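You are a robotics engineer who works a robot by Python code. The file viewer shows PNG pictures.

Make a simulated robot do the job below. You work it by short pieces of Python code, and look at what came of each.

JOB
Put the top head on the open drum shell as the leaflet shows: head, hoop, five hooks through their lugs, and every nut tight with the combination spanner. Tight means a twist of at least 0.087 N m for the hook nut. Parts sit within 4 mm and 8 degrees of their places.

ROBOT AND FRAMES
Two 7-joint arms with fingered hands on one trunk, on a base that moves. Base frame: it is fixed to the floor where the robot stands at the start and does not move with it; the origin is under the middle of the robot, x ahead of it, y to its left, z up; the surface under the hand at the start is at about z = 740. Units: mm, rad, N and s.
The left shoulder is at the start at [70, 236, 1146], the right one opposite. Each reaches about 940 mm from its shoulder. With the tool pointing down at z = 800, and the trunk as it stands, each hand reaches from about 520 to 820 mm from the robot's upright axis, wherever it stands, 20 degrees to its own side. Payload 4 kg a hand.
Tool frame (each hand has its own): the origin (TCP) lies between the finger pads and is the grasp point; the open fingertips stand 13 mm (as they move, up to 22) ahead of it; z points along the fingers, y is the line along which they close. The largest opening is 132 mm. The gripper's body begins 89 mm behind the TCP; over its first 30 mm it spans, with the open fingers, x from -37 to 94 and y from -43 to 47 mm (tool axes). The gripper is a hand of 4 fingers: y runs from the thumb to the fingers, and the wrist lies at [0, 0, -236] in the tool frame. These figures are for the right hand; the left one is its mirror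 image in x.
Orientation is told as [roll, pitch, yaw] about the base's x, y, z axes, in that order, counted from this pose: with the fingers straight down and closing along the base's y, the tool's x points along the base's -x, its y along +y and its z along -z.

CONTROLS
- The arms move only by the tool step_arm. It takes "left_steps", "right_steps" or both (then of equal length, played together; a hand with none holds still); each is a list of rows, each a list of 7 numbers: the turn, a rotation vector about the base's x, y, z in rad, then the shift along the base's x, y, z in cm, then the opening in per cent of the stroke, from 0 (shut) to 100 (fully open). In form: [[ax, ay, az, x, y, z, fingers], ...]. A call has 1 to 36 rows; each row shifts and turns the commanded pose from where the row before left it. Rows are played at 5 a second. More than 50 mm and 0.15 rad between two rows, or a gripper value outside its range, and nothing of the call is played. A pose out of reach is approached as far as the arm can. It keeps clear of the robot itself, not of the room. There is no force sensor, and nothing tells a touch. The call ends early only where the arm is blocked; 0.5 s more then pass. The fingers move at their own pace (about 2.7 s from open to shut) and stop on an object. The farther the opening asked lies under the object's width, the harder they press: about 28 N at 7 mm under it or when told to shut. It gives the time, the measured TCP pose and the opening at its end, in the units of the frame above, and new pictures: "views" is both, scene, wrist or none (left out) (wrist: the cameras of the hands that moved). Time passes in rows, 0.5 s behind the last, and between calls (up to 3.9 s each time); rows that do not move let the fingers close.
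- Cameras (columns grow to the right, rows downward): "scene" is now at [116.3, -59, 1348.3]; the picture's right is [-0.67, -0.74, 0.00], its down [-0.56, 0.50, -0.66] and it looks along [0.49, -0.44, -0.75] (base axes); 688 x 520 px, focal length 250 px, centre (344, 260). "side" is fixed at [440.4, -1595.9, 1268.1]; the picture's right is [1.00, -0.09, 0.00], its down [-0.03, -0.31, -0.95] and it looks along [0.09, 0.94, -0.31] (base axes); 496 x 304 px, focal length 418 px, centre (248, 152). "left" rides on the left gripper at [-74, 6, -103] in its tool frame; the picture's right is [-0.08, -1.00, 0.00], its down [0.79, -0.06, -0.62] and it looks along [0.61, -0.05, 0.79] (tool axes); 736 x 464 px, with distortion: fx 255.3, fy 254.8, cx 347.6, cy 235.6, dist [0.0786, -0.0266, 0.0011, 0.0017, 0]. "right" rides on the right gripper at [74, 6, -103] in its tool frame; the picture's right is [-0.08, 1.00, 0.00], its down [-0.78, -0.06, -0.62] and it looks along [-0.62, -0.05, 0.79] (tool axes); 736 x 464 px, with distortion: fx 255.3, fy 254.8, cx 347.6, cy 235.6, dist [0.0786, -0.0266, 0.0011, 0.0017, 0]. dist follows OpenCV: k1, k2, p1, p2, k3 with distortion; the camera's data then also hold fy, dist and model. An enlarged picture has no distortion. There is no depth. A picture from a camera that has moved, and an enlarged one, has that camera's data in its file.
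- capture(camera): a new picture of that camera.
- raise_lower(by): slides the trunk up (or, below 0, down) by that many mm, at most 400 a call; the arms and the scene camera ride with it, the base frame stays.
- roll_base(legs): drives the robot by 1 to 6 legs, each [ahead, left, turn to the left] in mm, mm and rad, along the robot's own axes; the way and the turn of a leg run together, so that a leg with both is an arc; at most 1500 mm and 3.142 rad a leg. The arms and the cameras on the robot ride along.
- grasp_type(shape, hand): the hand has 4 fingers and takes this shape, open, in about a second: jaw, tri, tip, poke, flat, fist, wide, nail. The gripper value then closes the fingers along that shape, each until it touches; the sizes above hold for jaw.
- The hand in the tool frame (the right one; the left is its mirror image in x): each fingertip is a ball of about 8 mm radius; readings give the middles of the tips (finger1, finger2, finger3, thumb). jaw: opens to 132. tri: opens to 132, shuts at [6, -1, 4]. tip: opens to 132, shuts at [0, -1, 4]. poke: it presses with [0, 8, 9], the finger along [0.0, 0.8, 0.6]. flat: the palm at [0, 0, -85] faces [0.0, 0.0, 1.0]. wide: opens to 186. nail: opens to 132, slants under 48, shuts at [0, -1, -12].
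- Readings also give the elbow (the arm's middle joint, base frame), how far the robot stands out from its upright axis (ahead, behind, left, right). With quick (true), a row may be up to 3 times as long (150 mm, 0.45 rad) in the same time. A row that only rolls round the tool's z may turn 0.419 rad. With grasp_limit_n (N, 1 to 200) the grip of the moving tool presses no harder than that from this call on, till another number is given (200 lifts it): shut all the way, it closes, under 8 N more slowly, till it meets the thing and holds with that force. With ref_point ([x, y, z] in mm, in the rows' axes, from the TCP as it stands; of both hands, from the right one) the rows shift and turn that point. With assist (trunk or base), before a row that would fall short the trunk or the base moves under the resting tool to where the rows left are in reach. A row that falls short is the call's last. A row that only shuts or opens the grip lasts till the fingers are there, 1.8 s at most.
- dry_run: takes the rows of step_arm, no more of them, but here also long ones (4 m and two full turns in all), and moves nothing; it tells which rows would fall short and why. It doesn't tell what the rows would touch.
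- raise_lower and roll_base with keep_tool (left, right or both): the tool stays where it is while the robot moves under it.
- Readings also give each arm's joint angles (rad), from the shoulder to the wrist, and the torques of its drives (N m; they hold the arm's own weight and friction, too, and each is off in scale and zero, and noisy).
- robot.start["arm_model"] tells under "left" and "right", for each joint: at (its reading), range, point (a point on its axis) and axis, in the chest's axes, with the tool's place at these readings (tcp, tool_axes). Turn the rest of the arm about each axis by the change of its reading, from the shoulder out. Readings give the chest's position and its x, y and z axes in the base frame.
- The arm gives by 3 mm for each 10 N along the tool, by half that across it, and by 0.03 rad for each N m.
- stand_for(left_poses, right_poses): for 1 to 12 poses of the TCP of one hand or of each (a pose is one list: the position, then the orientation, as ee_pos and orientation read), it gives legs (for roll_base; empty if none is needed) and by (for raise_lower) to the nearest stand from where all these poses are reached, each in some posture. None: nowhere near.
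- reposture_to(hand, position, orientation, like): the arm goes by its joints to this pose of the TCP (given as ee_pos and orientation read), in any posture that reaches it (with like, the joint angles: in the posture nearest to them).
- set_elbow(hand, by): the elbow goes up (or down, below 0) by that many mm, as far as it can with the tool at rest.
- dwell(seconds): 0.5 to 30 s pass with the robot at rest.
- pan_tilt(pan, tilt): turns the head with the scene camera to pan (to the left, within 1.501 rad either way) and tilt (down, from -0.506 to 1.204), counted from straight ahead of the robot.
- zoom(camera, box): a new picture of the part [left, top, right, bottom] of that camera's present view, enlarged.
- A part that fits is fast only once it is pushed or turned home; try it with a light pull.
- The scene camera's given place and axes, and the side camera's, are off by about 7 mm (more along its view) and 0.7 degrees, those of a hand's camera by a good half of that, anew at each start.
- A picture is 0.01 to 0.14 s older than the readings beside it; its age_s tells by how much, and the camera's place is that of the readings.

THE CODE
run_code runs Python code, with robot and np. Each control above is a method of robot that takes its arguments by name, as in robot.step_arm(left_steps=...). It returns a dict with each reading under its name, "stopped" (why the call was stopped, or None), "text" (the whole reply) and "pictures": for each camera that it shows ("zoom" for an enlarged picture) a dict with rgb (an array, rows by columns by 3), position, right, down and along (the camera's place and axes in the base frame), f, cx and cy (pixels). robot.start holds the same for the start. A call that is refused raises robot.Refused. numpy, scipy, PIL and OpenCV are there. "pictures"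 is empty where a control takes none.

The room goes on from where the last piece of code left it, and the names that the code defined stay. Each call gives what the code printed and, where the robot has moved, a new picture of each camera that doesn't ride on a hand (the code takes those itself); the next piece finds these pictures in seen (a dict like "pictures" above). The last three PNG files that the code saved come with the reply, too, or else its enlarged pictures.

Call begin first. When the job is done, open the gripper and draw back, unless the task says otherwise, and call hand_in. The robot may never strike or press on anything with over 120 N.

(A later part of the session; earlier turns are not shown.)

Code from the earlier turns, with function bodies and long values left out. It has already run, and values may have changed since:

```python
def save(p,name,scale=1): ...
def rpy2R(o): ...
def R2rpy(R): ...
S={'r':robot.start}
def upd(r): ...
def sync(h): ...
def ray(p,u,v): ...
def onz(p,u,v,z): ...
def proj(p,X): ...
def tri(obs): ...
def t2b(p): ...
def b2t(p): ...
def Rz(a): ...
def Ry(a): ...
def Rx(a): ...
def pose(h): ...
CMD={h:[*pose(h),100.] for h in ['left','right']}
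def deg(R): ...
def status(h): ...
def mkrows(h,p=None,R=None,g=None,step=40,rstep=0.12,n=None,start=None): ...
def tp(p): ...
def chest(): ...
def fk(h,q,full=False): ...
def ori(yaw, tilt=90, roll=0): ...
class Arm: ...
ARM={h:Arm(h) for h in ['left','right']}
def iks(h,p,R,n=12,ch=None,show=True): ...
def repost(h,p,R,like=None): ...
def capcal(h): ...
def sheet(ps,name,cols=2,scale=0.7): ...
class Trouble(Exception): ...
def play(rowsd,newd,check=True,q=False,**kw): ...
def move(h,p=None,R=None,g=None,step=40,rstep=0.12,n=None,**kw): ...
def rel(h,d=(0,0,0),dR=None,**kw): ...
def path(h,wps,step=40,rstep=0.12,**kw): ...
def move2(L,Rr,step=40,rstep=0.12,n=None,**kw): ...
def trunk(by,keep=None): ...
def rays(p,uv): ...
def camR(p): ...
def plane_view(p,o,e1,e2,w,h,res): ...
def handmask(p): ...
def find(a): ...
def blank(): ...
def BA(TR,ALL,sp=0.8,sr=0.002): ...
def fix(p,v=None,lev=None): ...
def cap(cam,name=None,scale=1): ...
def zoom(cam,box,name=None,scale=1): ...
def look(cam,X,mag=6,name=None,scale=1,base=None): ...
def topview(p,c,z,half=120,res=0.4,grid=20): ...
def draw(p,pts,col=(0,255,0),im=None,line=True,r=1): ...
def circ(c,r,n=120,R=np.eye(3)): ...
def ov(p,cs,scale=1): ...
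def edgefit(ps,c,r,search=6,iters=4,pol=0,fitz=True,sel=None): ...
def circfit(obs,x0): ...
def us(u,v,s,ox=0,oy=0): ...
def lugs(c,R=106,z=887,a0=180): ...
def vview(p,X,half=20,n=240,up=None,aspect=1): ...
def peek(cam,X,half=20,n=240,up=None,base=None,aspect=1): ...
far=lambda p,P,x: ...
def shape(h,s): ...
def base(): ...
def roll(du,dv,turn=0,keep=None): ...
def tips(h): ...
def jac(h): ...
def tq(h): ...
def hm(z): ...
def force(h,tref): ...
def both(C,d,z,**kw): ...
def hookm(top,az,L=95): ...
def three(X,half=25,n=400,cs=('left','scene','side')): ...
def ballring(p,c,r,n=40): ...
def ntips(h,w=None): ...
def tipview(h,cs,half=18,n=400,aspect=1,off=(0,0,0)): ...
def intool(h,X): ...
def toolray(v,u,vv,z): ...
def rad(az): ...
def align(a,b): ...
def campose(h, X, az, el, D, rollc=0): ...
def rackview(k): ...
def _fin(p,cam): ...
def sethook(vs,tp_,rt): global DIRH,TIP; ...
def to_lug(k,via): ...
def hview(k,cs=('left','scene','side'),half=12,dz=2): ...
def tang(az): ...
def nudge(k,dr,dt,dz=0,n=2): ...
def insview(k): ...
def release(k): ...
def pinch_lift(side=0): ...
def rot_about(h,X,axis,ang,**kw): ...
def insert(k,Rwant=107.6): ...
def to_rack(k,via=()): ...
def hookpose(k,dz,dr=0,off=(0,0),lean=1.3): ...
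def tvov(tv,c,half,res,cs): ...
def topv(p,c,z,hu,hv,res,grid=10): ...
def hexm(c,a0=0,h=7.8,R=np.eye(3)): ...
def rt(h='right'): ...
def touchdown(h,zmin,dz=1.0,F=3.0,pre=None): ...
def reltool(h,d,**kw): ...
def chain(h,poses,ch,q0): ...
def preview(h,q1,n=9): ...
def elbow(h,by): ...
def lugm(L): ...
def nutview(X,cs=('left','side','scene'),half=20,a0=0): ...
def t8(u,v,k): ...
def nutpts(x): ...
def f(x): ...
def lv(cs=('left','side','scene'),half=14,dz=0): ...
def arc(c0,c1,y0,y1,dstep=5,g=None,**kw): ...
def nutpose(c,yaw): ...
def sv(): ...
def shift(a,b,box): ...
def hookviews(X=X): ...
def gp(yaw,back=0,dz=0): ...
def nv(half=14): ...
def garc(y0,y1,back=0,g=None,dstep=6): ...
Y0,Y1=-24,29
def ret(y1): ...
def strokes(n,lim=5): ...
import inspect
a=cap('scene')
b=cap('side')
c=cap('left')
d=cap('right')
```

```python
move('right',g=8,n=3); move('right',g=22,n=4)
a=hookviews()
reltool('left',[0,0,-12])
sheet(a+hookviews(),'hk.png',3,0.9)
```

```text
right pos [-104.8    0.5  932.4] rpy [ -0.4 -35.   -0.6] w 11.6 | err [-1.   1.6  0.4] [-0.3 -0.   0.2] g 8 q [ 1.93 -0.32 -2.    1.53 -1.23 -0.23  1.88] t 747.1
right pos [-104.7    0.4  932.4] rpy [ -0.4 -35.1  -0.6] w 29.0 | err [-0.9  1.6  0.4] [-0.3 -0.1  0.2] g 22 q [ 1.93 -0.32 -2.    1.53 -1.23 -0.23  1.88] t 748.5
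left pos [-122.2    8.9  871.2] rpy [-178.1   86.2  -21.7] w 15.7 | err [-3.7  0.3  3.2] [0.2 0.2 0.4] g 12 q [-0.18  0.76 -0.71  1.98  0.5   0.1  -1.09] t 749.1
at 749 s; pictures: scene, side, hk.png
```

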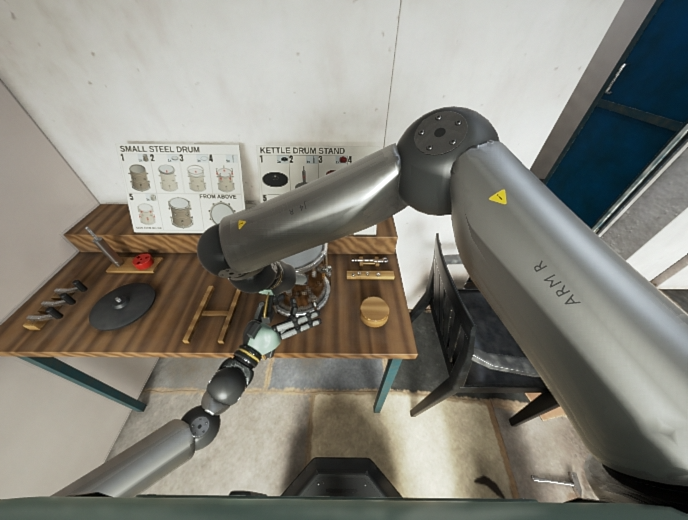

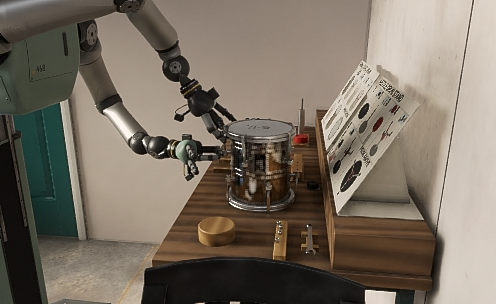

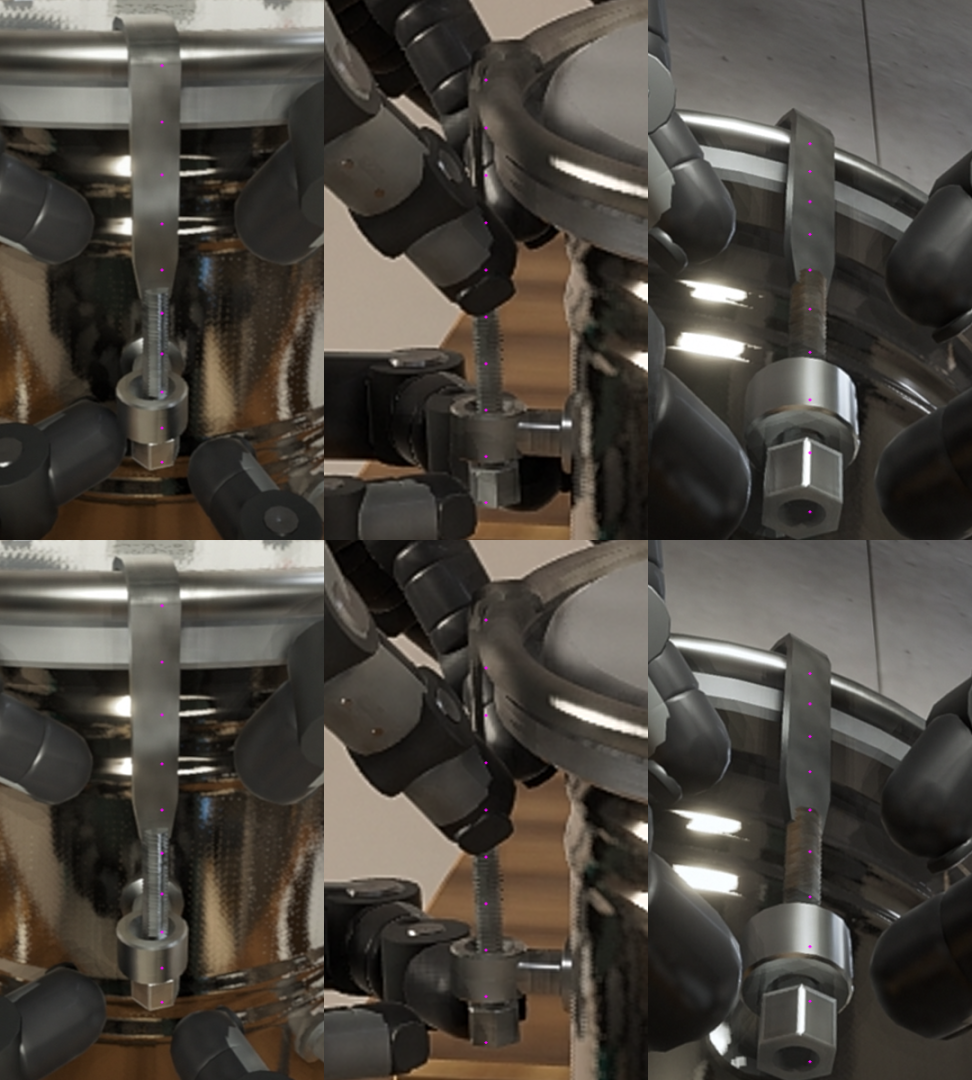

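```python
X0=np.array([-102.5,3.5,878])
V=[peek(c,X0,14,560) for c in ('left','side','right')]
sheet([ov(v,[circ([-102.9,3.5,888.6],7.75,24),circ([-102.9,3.5,879.6],7.75,24),hexm([-102.9,3.5,873.7],0)]) for v in V],'m.png',3,1.0)
for v in V: print(v['position'].round(1),v['along'].round(2))
```

```text
[-213.7   44.3  784.7] [ 0.74 -0.27  0.62]
[  111.  -1146.1  1266.4] [-0.17  0.93 -0.32]
[-222.1    4.4  973.6] [ 0.78 -0.01 -0.62]
at 749 s; pictures: m.png
```

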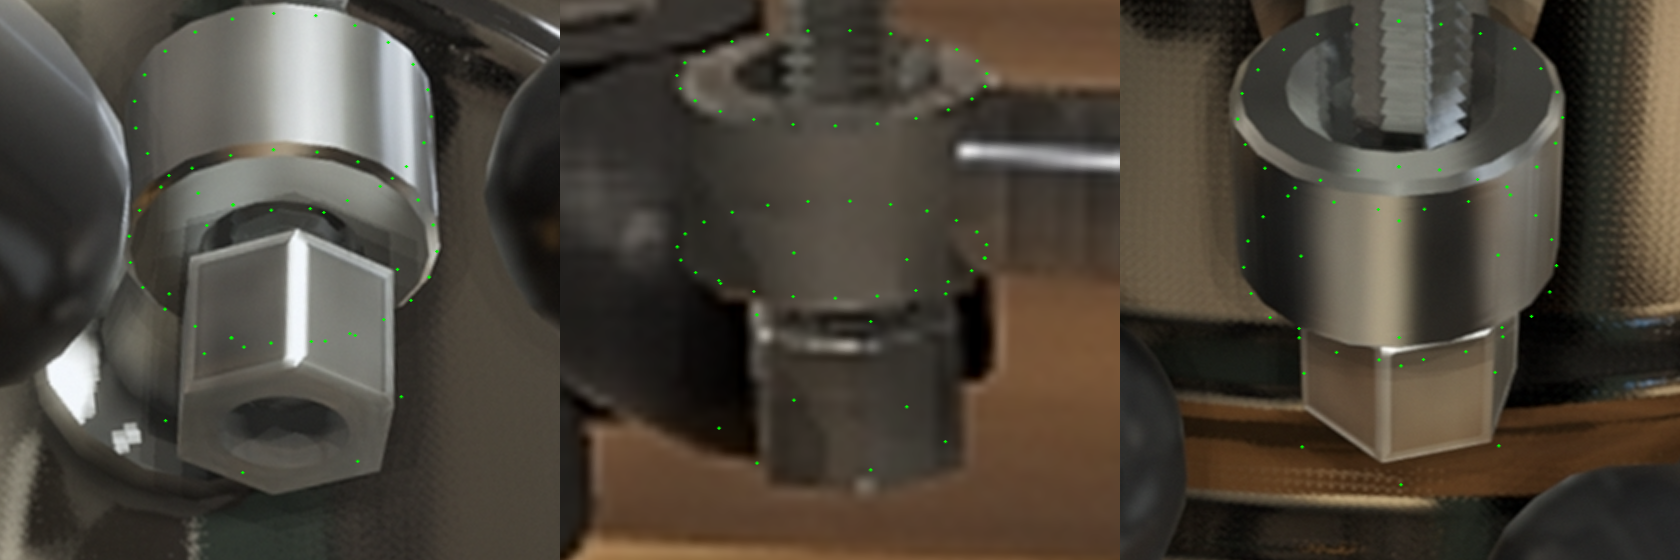

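```python
L0=np.array([-102.9,3.5,888.6])
move('right',CMD['right'][0]+[-1.5,2.5,0],g=22,n=2)
move('right',g=10,n=4)
AX=np.array([-101.9,4.4,869.5])
path('left',[(*gp(Y0,4),12,3),(*gp(Y0,1.5),12,1),(*gp(Y0),12,1),(None,None,12,1)])
def nv(half=14,cs=('left','side','right')): return [peek(c,L0+[0,0,-13],half,400) for c in cs]
def hookviews(n=500):
    X=L0+[0,0,30]
    vs=[peek('right',X,55,n,aspect=0.6),peek('side',X,55,n,aspect=0.6),peek('left',X+[0,0,0],45,n,aspect=0.6)]
    return [ov(v,[[L0+[0,0,z] for z in range(-20,80,10)]]) for v in vs]
a=nv()
path('left',[(None,None,0,1),(None,None,0,2)],grasp_limit_n=5)
b=nv()
sheet(a+b,'m.png',3,1.0); sheet(hookviews(),'hk.png',3,1)
```

```text
right pos [-106.1    4.2  931.2] rpy [ -0.3 -35.   -0.5] w 29.0 | err [-0.8  2.9 -0.8] [-0.3  0.1  0.3] g 22 q [ 1.93 -0.32 -2.    1.53 -1.23 -0.23  1.88] t 749.8
right pos [-105.9    3.9  931.2] rpy [ -0.3 -35.   -0.5] w 12.7 | err [-0.6  2.6 -0.8] [-0.3  0.1  0.3] g 10 q [ 1.93 -0.32 -2.    1.53 -1.23 -0.23  1.88] t 751.4
left pos [-110.6    5.3  872.5] rpy [-178.2   86.2  -21.7] w 15.7 | err [-3.  -0.2  3.6] [0.2 0.1 0.5] g 12 q [-0.14  0.74 -0.71  1.96  0.48  0.09 -1.08] t 752.8
left pos [-110.7    5.4  872.6] rpy [-178.3   86.2  -21.7] w 6.2 | err [-3.1 -0.1  3.7] [0.2 0.1 0.6] g 0 q [-0.14  0.74 -0.71  1.96  0.48  0.09 -1.08] t 754.5
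at 755 s; pictures: scene, side, m.png, hk.png
```

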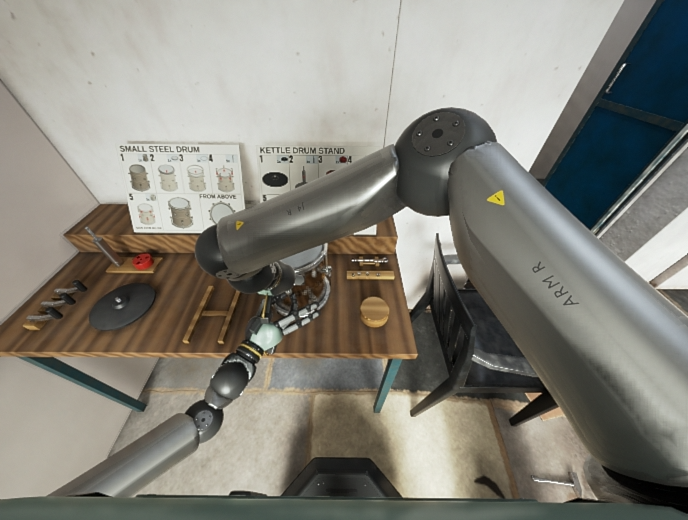

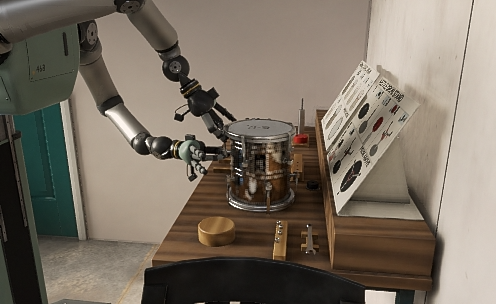

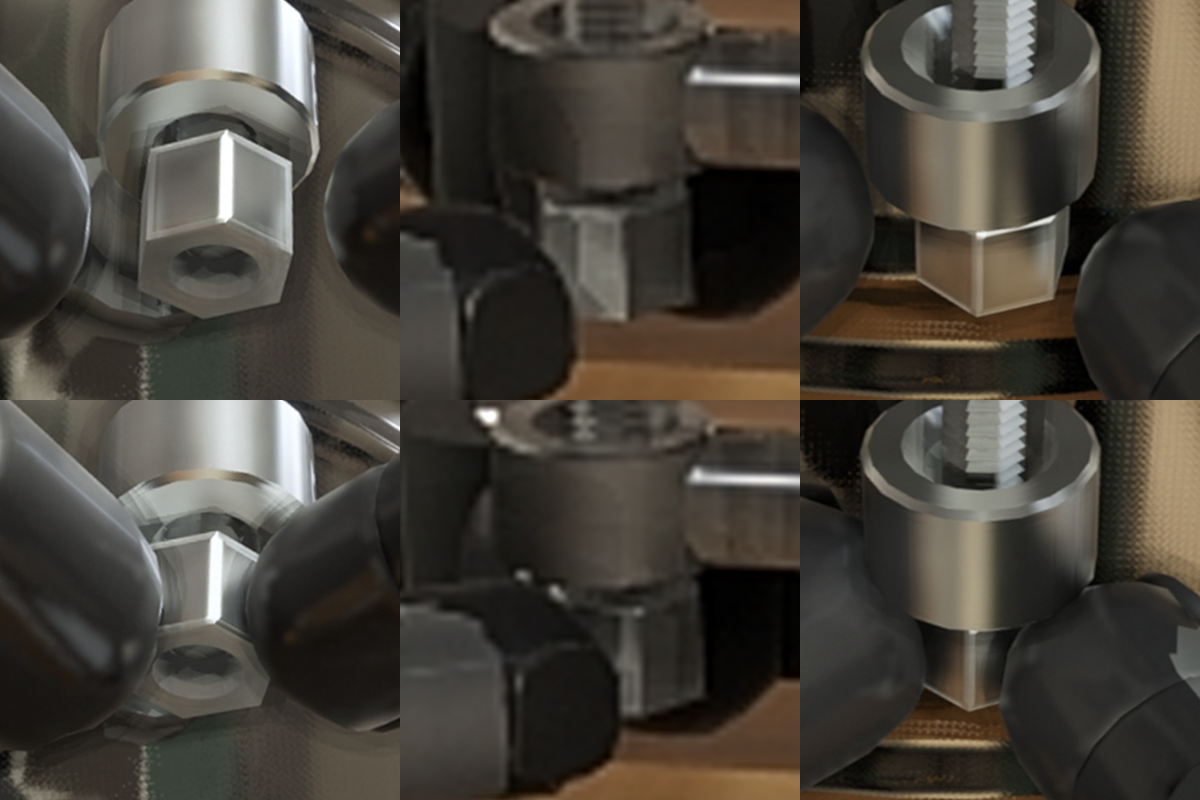

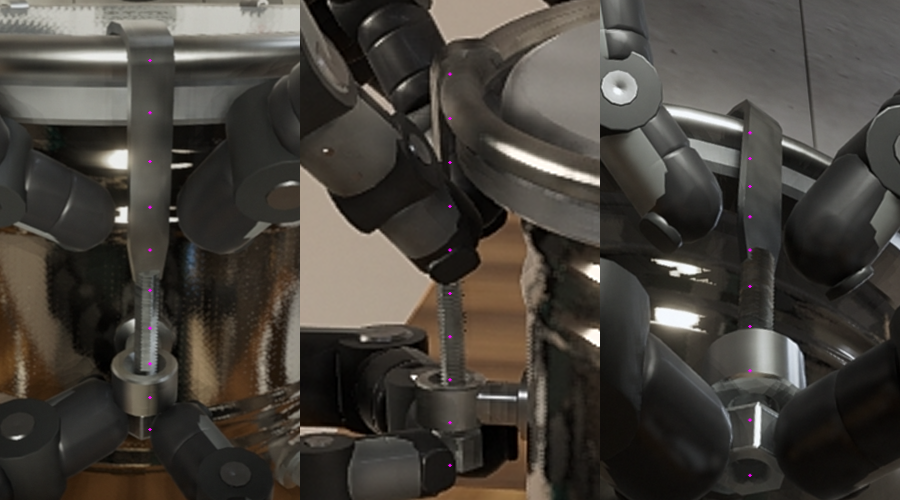

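```python
strokes(6)
b=nv()
sheet(a+b,'m.png',3,1.0); sheet(hookviews(),'hk.png',3,1)
```

```text
6.4 4.2 4.9 7.3 5.6 2.8
at 797 s; pictures: scene, side, m.png, hk.png
```

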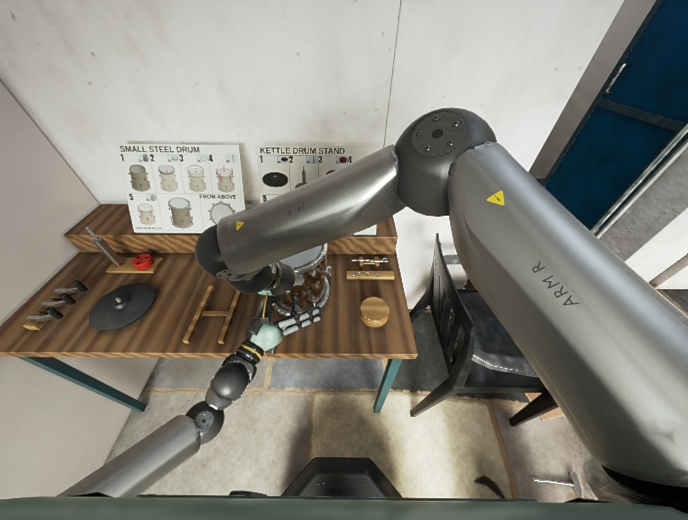

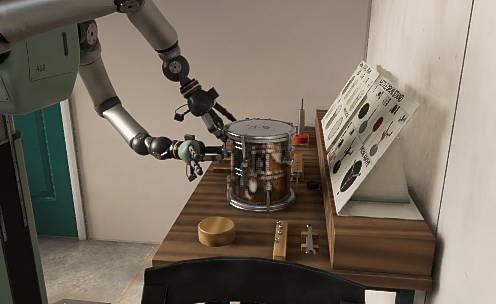

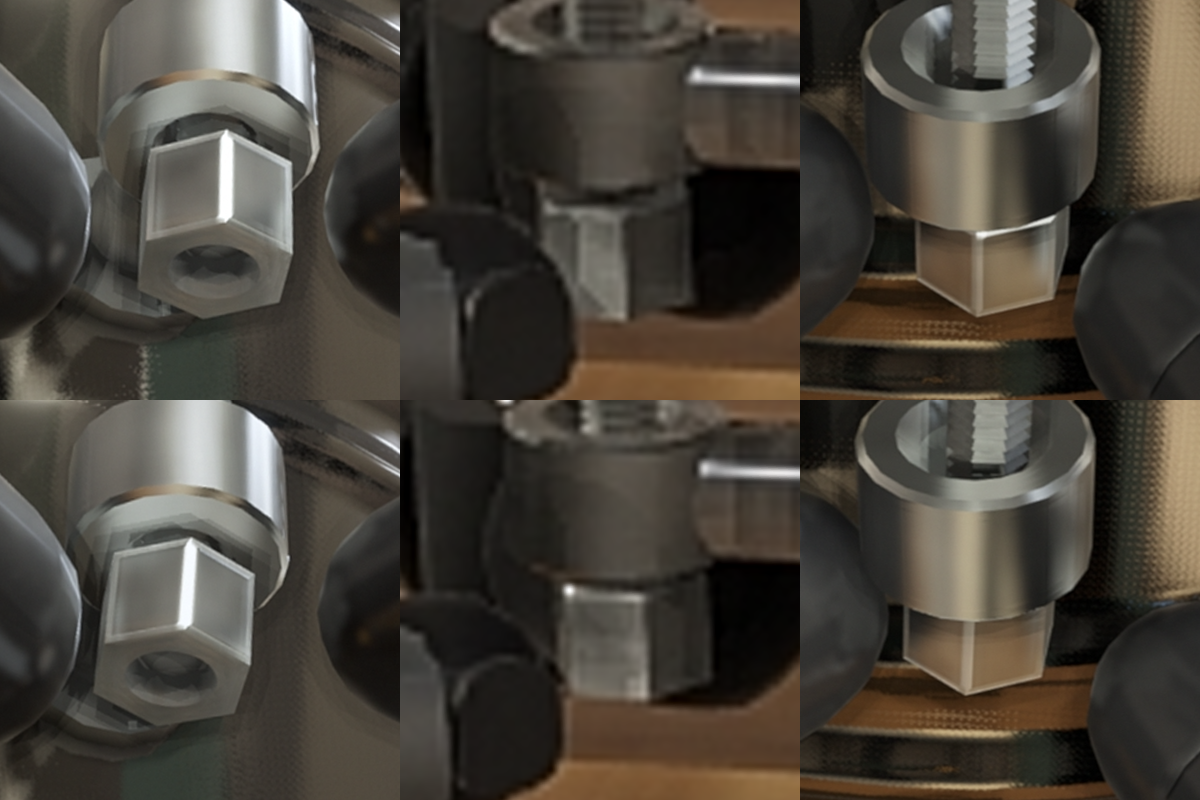

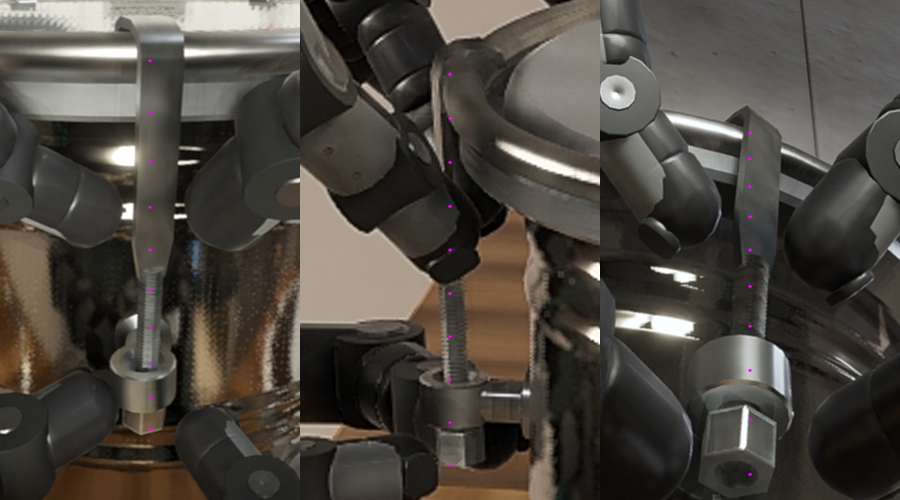

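```python
L0=np.array([-102.0,4.0,888.6])
AX=np.array([-99.8,4.9,869.5])
path('left',[(*gp(Y0,1.5),12,1),(*gp(Y0),12,1),(None,None,12,1)])
path('left',[(None,None,0,1),(None,None,0,2)],grasp_limit_n=5); a=nv()
path('left',garc(Y0,3,0,0)); b=nv()
path('left',garc(3,Y1,0,0)); c=nv()
print(np.array(S['r']['left_fingertips']).round(1)); print(tips('left').round(1))
path('left',[(None,None,12,1),(None,None,12,1)]); d=nv()
path('left',ret(Y1))
sheet(a+b+c+d,'m.png',3,0.8)
```

```text
left pos [-109.9    8.4  871.8] rpy [-177.1   86.1  -20.3] w 14.8 | err [-4.4  2.4  2.9] [ 0.2 -0.   0.9] g 12 q [-0.17  0.72 -0.67  1.95  0.46  0.1  -1.1 ] t 798.0
left pos [-109.8    8.5  871.8] rpy [-176.9   86.1  -20. ] w 6.5 | err [-4.3  2.5  2.9] [ 0.2 -0.   0.9] g 0 q [-0.17  0.72 -0.67  1.95  0.46  0.1  -1.1 ] t 799.7
left pos [-109.8    4.9  871.7] rpy [-179.1   86.2    4.6] w 6.5 | err [-4.1  1.4  2.6] [0.  0.2 0.7] g 0 q [-0.21  0.31 -0.72  1.92  0.83  0.01 -1.5 ] t 801.1
left pos [-109.6    3.2  873.2] rpy [-179.4   86.2   30.6] w 6.5 | err [-4.9  1.7  3.9] [-0.1  0.2  1. ] g 0 q [-0.13 -0.12 -0.7   1.66  1.18  0.2  -1.7 ] t 802.8
[[-23.1  81.7   0.9]
 [  0.3  11.    4.5]
 [ 23.   81.6   0.7]
 [  0.2 -12.8   3.4]]
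[[ -66.7  -66.4  850.2]
 [-100.3   -4.1  873.8]
 [ -69.6  -67.9  896.1]
 [-113.1   16.   873.6]]
left pos [-109.5    2.8  873.2] rpy [-179.9   86.4   30.1] w 16.0 | err [-4.8  1.3  3.9] [-0.2  0.4  1. ] g 12 q [-0.13 -0.12 -0.7   1.66  1.18  0.2  -1.7 ] t 804.5
left pos [-109.7    8.6  871.2] rpy [177.2  86.2 -26.2] w 16.5 | err [-4.2  2.6  2.3] [-0.1  0.2  0.6] g 12 q [-0.16  0.72 -0.68  1.95  0.46  0.1  -1.09] t 807.2
at 807 s; pictures: scene, side, m.png
```

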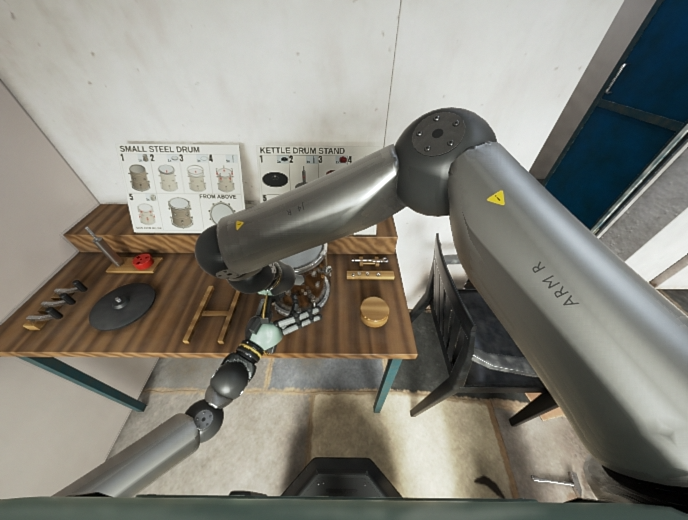

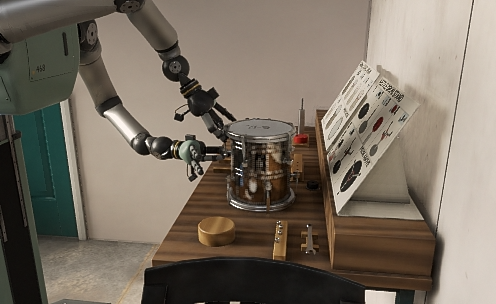

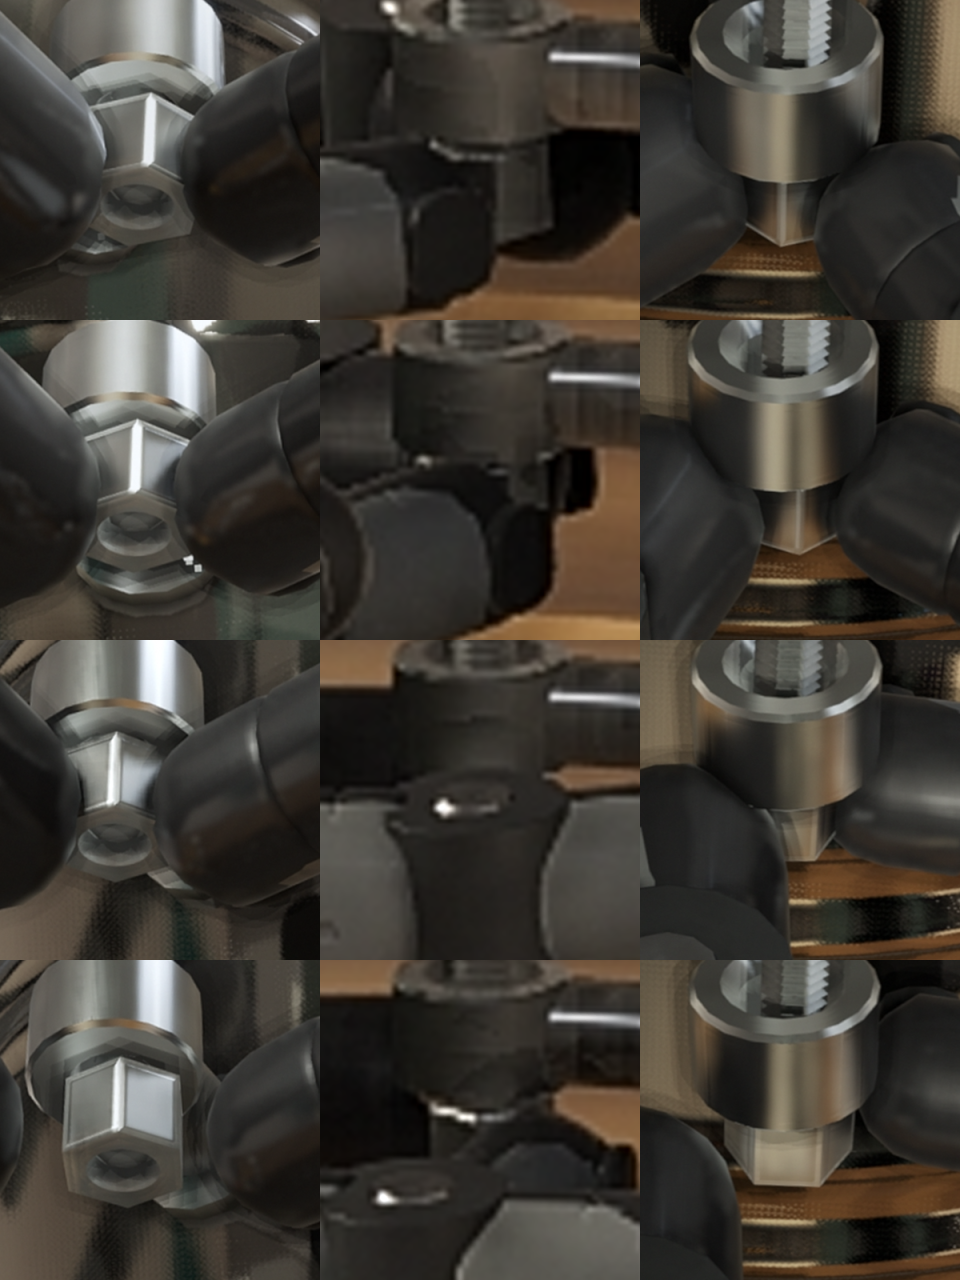

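```python
strokes(6)
b=nv()
sheet(b,'m.png',3,1.0); sheet(hookviews(),'hk.png',3,1)
```

```text
6.1 7.3 6.6 7.0 8.1 4.9
at 851 s; pictures: scene, side, m.png, hk.png
```

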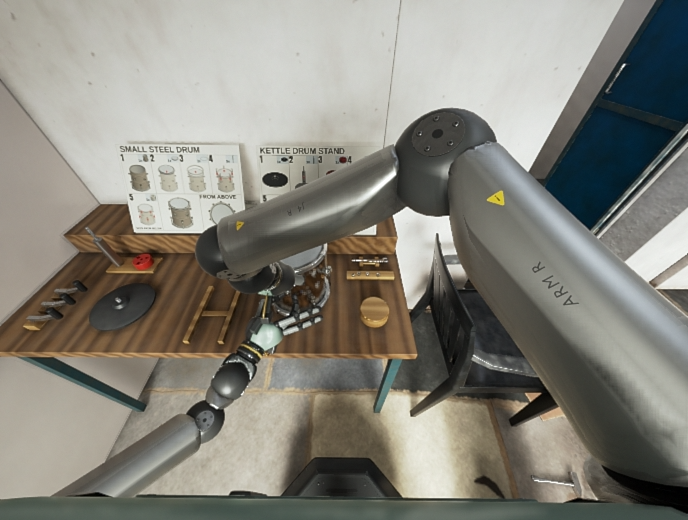

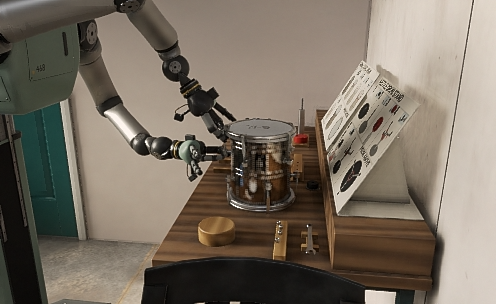

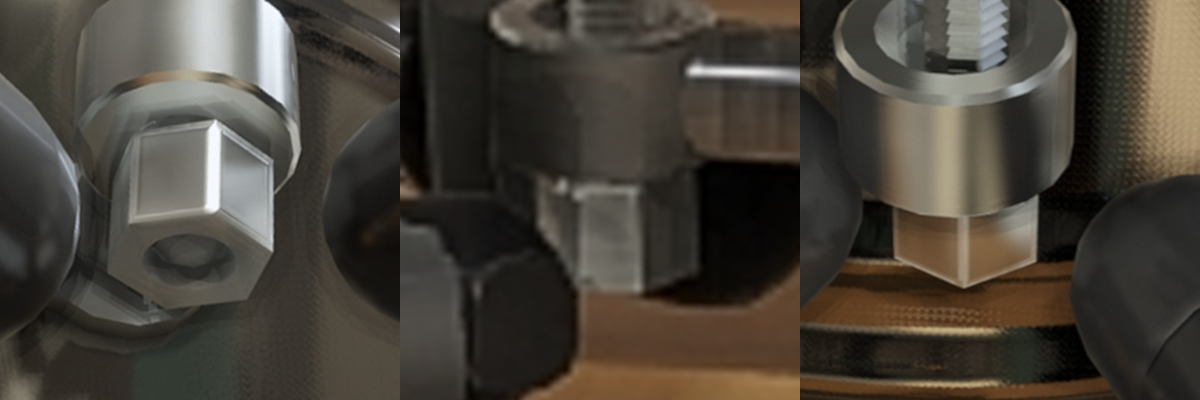

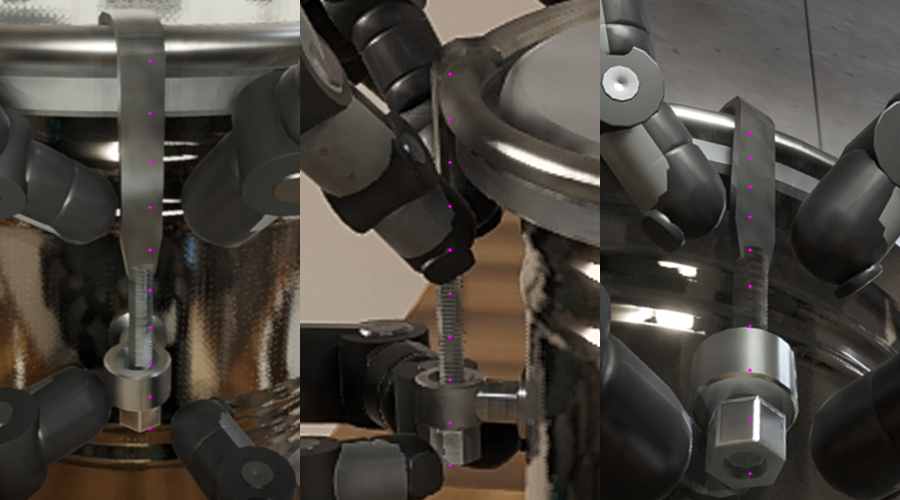

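```python
L0=np.array([-102.0,5.2,888.6])
AX=np.array([-99.8,5.9,869.8]); Y0,Y1=-26,25
path('left',[(*gp(Y0,1.5),12,1),(*gp(Y0),12,1),(None,None,12,1)])
strokes(6)
b=nv()
sheet(b,'m.png',3,1.0); sheet(hookviews(),'hk.png',3,1)
```

```text
left pos [-109.6    8.6  871.7] rpy [178.2  85.9 -26.7] w 16.3 | err [-4.2  1.4  2.5] [-0.1  0.   1. ] g 12 q [-0.14  0.75 -0.7   1.94  0.45  0.12 -1.05] t 851.7
5.8 7.2 6.8 4.8 3.6 1.9
at 894 s; pictures: scene, side, m.png, hk.png
```

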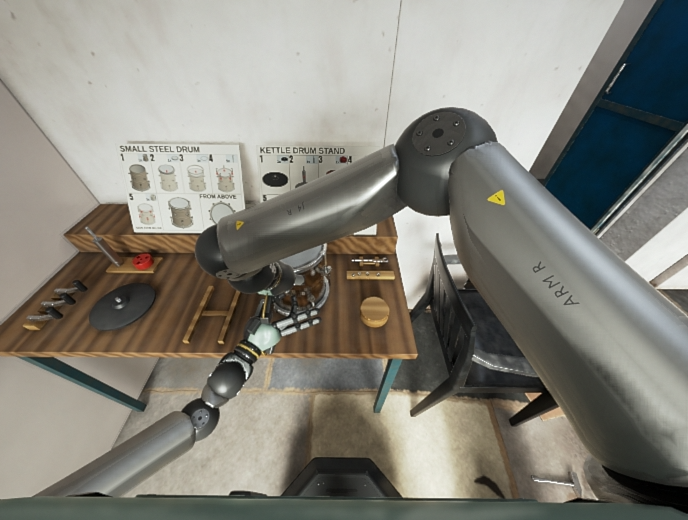

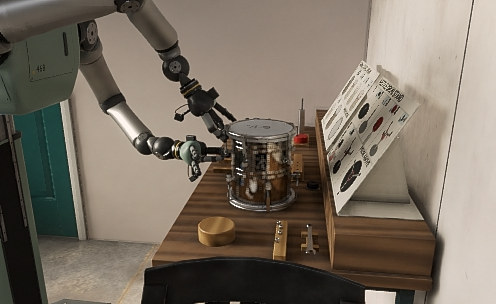

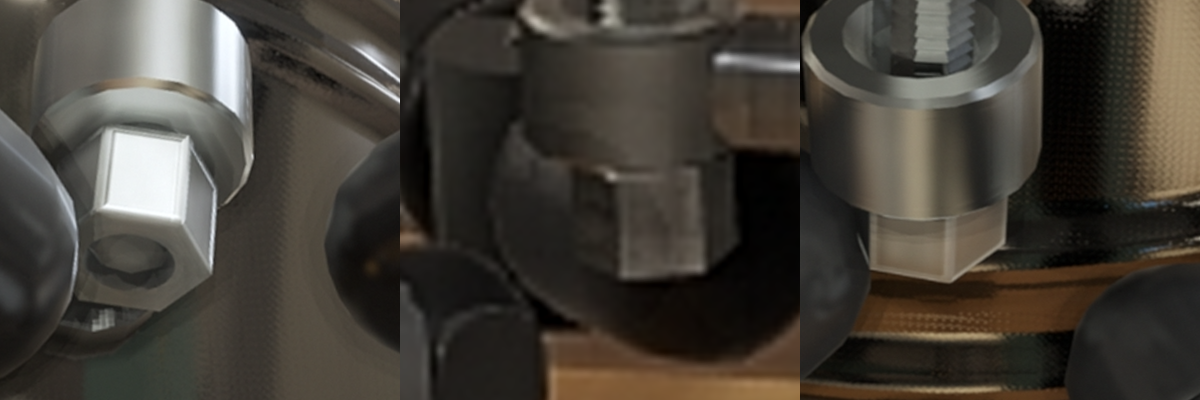

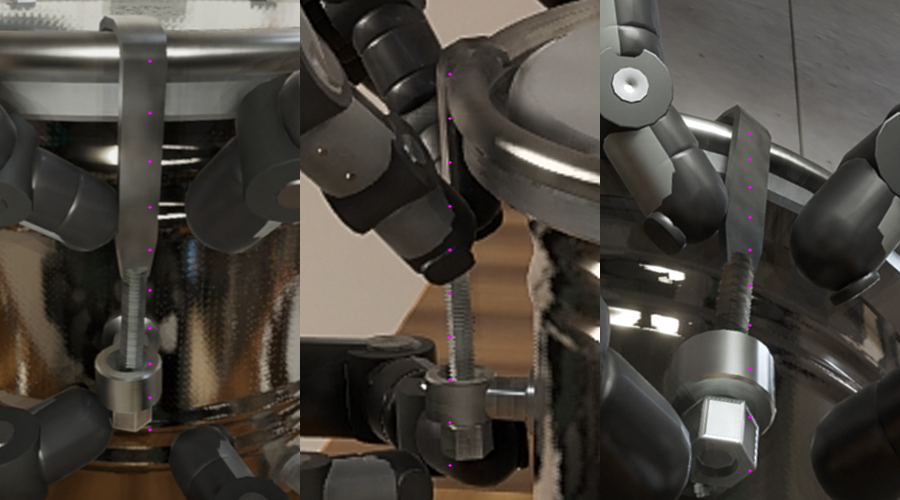

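```python
L0=np.array([-100.2,8.2,888.6])
rel('right',[1.5,2.5,0],n=2)
AX=np.array([-97.5,8.7,870.0]); PT=np.array([0,-1.1,4.5]); Y0,Y1=-21,21
path('left',[(*gp(Y0,3),12,2),(*gp(Y0,1.5),12,1),(*gp(Y0),12,1),(None,None,12,1)])
a=nv()
def trk(): return peek('side',L0+[0,0,-4],14,200), peek('right',L0+[0,0,-4],14,200)
t0=trk()
for i in range(3):
    strokes(1); t1=trk(); print(shift(t0[0],t1[0],(40,20,190,120)),shift(t0[1],t1[1],(30,30,170,130)))
b=nv()
sheet(a+b,'m.png',3,1.0)
```

```text
right pos [-104.6    5.4  931.7] rpy [ -0.3 -35.   -0.5] w 12.5 | err [-0.8  1.6 -0.3] [-0.3  0.1  0.3] g 10 q [ 1.92 -0.33 -2.    1.52 -1.23 -0.22  1.87] t 895.2
left pos [-105.8   11.2  868.4] rpy [176.6  86.1 -23.6] w 17.0 | err [-3.9  2.2 -1.1] [-0.2  0.2  0.7] g 12 q [-0.14  0.71 -0.72  1.94  0.53  0.07 -1.1 ] t 896.4
4.6 
(array([ 0.56, -0.42]), 0.92) (array([-1.68, -0.14]), 0.95)
5.2 
(array([ 0.84, -0.56]), 0.86) (array([-2.38, -0.56]), 0.94)
5.8 
(array([ 0.98, -0.7 ]), 0.85) (array([-2.66, -0.42]), 0.92)
at 916 s; pictures: scene, side, m.png
```

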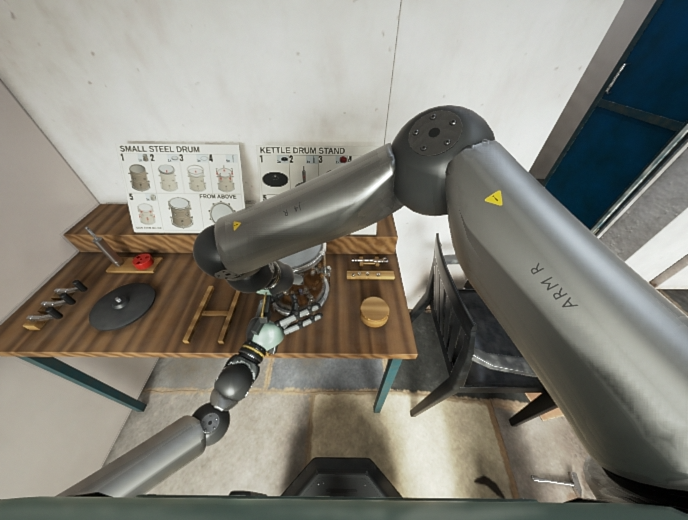

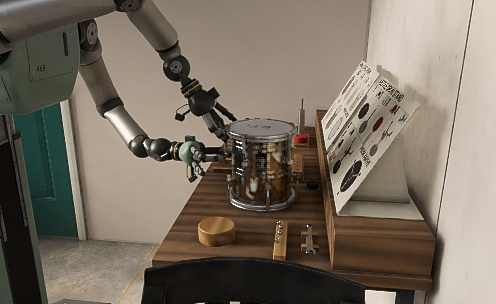

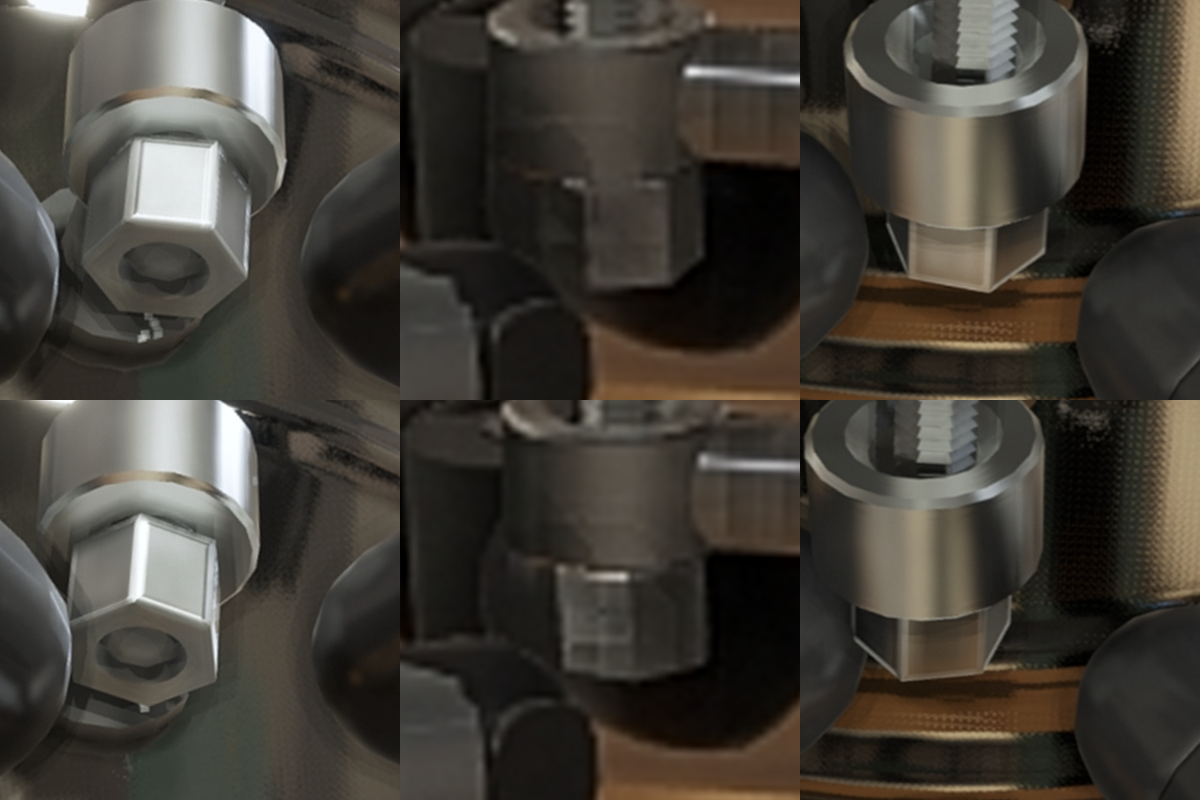

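```python
L0=np.array([-99.2,10.6,888.6])
def strokes(n,lim=5,zt=None):
    global AX
    for i in range(n):
        if zt is not None:
            e=zt-pose('left')[0][2]
            if abs(e)>1.0:
                AX=AX+[0,0,np.clip(0.6*e,-1.5,1.5)]; path('left',[(*gp(Y0),12,1)],q=True,check=False)
        z0=pose('left')[0][2]
        path('left',[(None,None,0,1),(None,None,0,2)]+garc(Y0,Y1,0,0),q=True,check=(i==0),grasp_limit_n=lim); w=S['r']['left_grip_width']; z1=pose('left')[0][2]
        path('left',[(None,None,12,1),(None,None,12,1)]+ret(Y1),q=True,check=(i==0)); print('%.1f(%.1f %.1f)'%(w,z0,z1),end=' ')
    print(AX)
rel('right',[0.5,2,0],n=1)
AX[2]=871.5; path('left',[(*gp(Y0),12,1)])
t0=trk()
strokes(4,zt=871.5); t1=trk(); print(shift(t0[0],t1[0],(40,20,190,120)),shift(t0[1],t1[1],(30,30,170,130)))
sheet(nv(),'m.png',3,1.0); sheet(hookviews(),'hk.png',3,1)
```

```text
right pos [-104.4    8.6  932.2] rpy [ -0.4 -35.   -0.7] w 11.6 | err [-1.1  2.7  0.2] [-0.3 -0.   0.1] g 10 q [ 1.94 -0.34 -2.01  1.51 -1.22 -0.21  1.88] t 916.5
left pos [-107.4    8.9  870.1] rpy [178.4  86.1 -21.6] w 14.8 | err [-5.5 -0.1 -0.9] [-0.1  0.1  1. ] g 12 q [-0.13  0.72 -0.74  1.95  0.56  0.06 -1.1 ] t 917.2
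5.9(870.1 871.7) 6.6(872.5 871.4) 6.8(871.8 872.5) 5.8(871.5 871.6) [-97.5    8.7  872.34]
(array([ 0.14, -0.28]), 0.89) (array([-0.56, -0.7 ]), 0.95)
at 944 s; pictures: scene, side, m.png, hk.png
```

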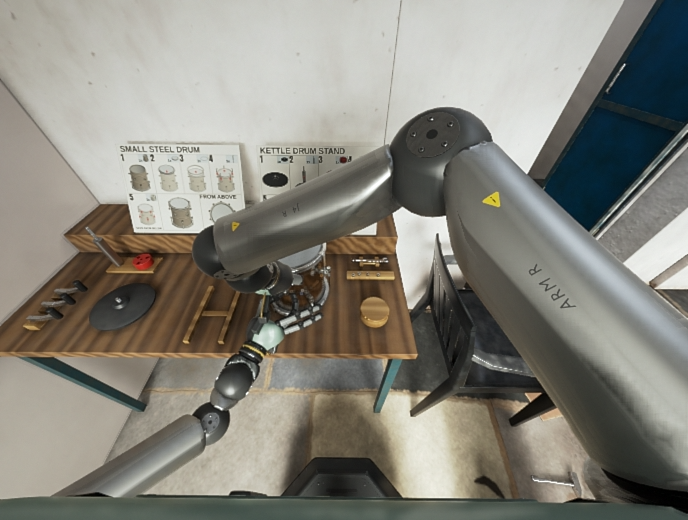

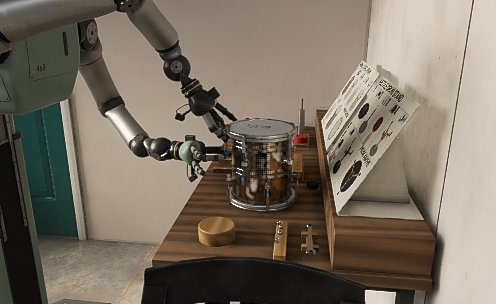

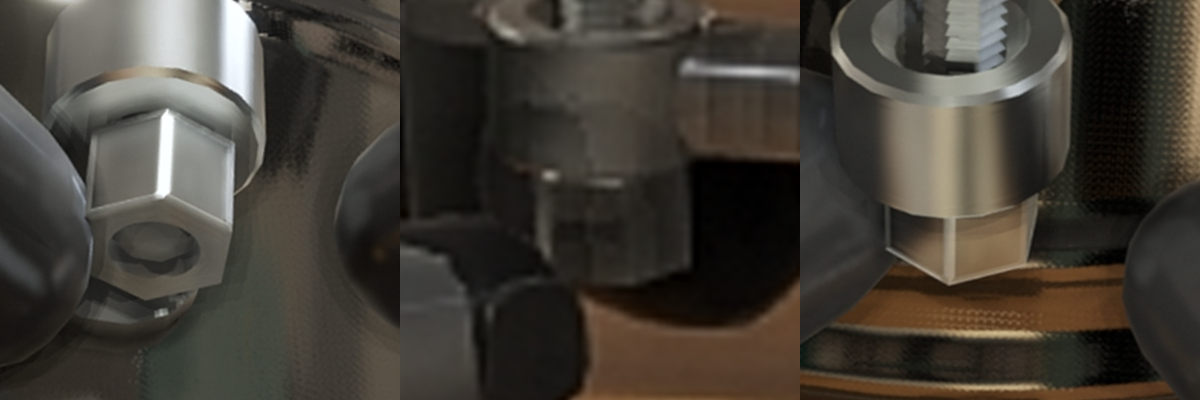

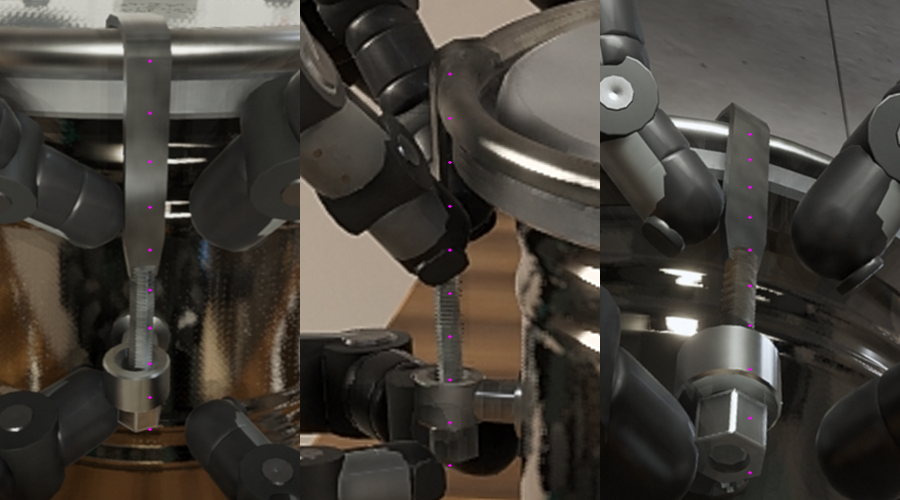

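```python
print(ARM['left'].lim.round(2)); print(ARM['right'].lim.round(2)); print(chest(), base())
DCn=np.array([7,5,0.])
for h,azs in (('left',(108,90,72)),('right',(288,270,252))):
    for tilt in (20,35,50):
        for rl in (0,180):
            print(h,tilt,rl)
            ps=[]
            for az in azs:
                R=ori(az+180,tilt,rl); p=DCn+rad(az)*92+[0,0,853]-R@np.array([0,0,4.4]); ps.append((p,R))
            sol=iks(h,*ps[1],n=8,show=False)
            for s in sol[:3]:
                a=chain(h,[ps[0]],chest()[0],s[0])[0]; b=chain(h,[ps[2]],chest()[0],s[0])[0]
                print('   q',s[0].round(2),'m %.2f'%s[1],'el',s[2].round(0),'cur' if s[3]==0 else '','| ends err %.1f %.1f m %.2f %.2f'%(a[1],b[1],a[2],b[2]))
```

```text
[[-1.15  2.97]
 [-0.4   2.57]
 [-2.57  2.57]
 [ 0.03  2.51]
 [-1.47  1.47]
 [-2.01  2.01]
 [-3.    3.  ]]
[[-1.15  2.97]
 [-0.4   2.57]
 [-2.57  2.57]
 [ 0.03  2.51]
 [-1.47  1.47]
 [-2.01  2.01]
 [-3.    3.  ]]
(array([-648.367, -144.193, 1223.1  ]), array([[ 1.   ,  0.   ,  0.003],
       [-0.   ,  1.   ,  0.002],
       [-0.003, -0.002,  1.   ]])) (array([-652.13, -144.33]), np.float64(-0.14323944878270595))
left 20 0
   q [ 1.25  0.54 -1.9   0.46 -0.49  1.51  2.18] m 0.42 el [-288.  247. 1113.] cur | ends err 0.0 85.8 m 0.63 0.29
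   q [ 1.09  0.16  1.04  0.33  0.62 -1.96 -1.09] m 0.04 el [-274.  176. 1080.]  | ends err 78.2 90.7 m 0.02 0.02
left 20 180
   q [ 1.25  0.6  -1.91  0.55 -0.27  1.46 -0.77] m 0.52 el [-297.  264. 1115.] cur | ends err 0.0 85.7 m 1.04 0.29
   q [ 1.13  0.21  1.05  0.21  0.66 -1.9   2.01] m 0.10 el [-274.  194. 1093.]  | ends err 202.4 90.6 m 0.02 0.02
left 35 0
   q [ 1.39  0.58 -1.89  0.63 -0.93  1.17  1.89] m 0.53 el [-281.  258. 1157.] cur | ends err 0.0 40.7 m 0.51 0.02
   q [ 1.07  0.29  1.27  0.13 -1.19 -1.81  0.6 ] m 0.09 el [-292.  220. 1074.]  | ends err 286.0 47.5 m 0.02 0.02
   q [ 1.17  0.45 -2.26  0.21  1.19  1.44 -2.55] m 0.17 el [-292.  224. 1079.]  | ends err 1035.2 218.7 m 0.02 0.02
left 35 180
   q [ 1.4   0.61 -1.91  0.69 -0.84  1.17 -1.17] m 0.63 el [-286.  267. 1161.] cur | ends err 0.0 40.7 m 0.67 0.02
   q [ 1.14  0.14  0.63  0.3   1.18 -1.99  1.62] m 0.02 el [-260.  158. 1104.]  | ends err 281.2 37.4 m 0.02 0.02
   q [ 1.49  0.62 -2.51  0.8   0.59  1.17 -0.  ] m 0.06 el [-291.  280. 1173.]  | ends err 0.0 40.7 m 0.79 0.02
left 50 0
   q [ 1.46  0.62 -1.77  0.81 -1.11  0.78  1.88] m 0.35 el [-283.  269. 1181.]  | ends err 0.0 0.0 m 0.43 0.05
left 50 180
   q [ 1.48  0.63 -1.84  0.86 -1.03  0.82 -1.19] m 0.43 el [-285.  273. 1187.] cur | ends err 0.0 0.0 m 0.54 0.04
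right 20 0
   q [ 1.23  0.36 -1.77  0.92 -0.2   0.86 -0.56] m 0.76 el [-267. -470. 1106.] cur | ends err 44.8 0.0 m 0.09 0.98
   q [ 1.11  0.29 -1.34  0.77 -0.79  0.77 -1.06] m 0.67 el [-272. -447. 1080.]  | ends err 52.5 0.0 m 0.42 0.86
   q [ 1.21 -0.25  1.44  0.3   1.24 -1.36  1.57] m 0.15 el [-259. -321. 1106.]  | ends err 47.1 241.8 m 0.02 0.02
right 20 180
   q [ 1.1   0.25 -1.25  0.7  -0.91  0.74  1.97] m 0.56 el [-271. -436. 1077.] cur | ends err 52.6 0.0 m 0.30 0.63
   q [ 1.34  0.2  -2.48  0.74  0.84  0.76 -2.84] m 0.09 el [-252. -427. 1123.]  | ends err 219.1 41.2 m 0.02 0.02
   q [ 1.21 -0.25  1.43  0.3   1.24 -1.37 -1.57] m 0.15 el [-259. -320. 1106.]  | ends err 47.2 241.8 m 0.02 0.02
right 35 0
   q [ 1.32  0.34 -1.69  1.   -0.59  0.64 -0.7 ] m 0.74 el [-255. -463. 1138.] cur | ends err 21.0 0.0 m 0.02 0.88
right 35 180
   q [ 1.17  0.27 -1.27  0.85 -1.    0.45  2.07] m 0.46 el [-262. -442. 1101.] cur | ends err 21.0 0.0 m 0.02 0.51
right 50 0
   q [ 1.42  0.24 -1.7   0.98 -0.84  0.47 -0.71] m 0.63 el [-242. -431. 1169.] cur | ends err 0.0 0.0 m 0.14 0.63
   q [ 1.13  0.09 -0.8   0.68 -1.36 -0.17 -1.27] m 0.10 el [-257. -388. 1097.]  | ends err 0.0 0.0 m 0.14 0.41
right 50 180
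   q [ 1.29  0.21 -1.37  0.87 -1.1   0.28  2.19] m 0.37 el [-247. -419. 1136.] cur | ends err 0.0 0.0 m 0.15 0.35
at 944 s; pictures: none, as the robot has not moved
```

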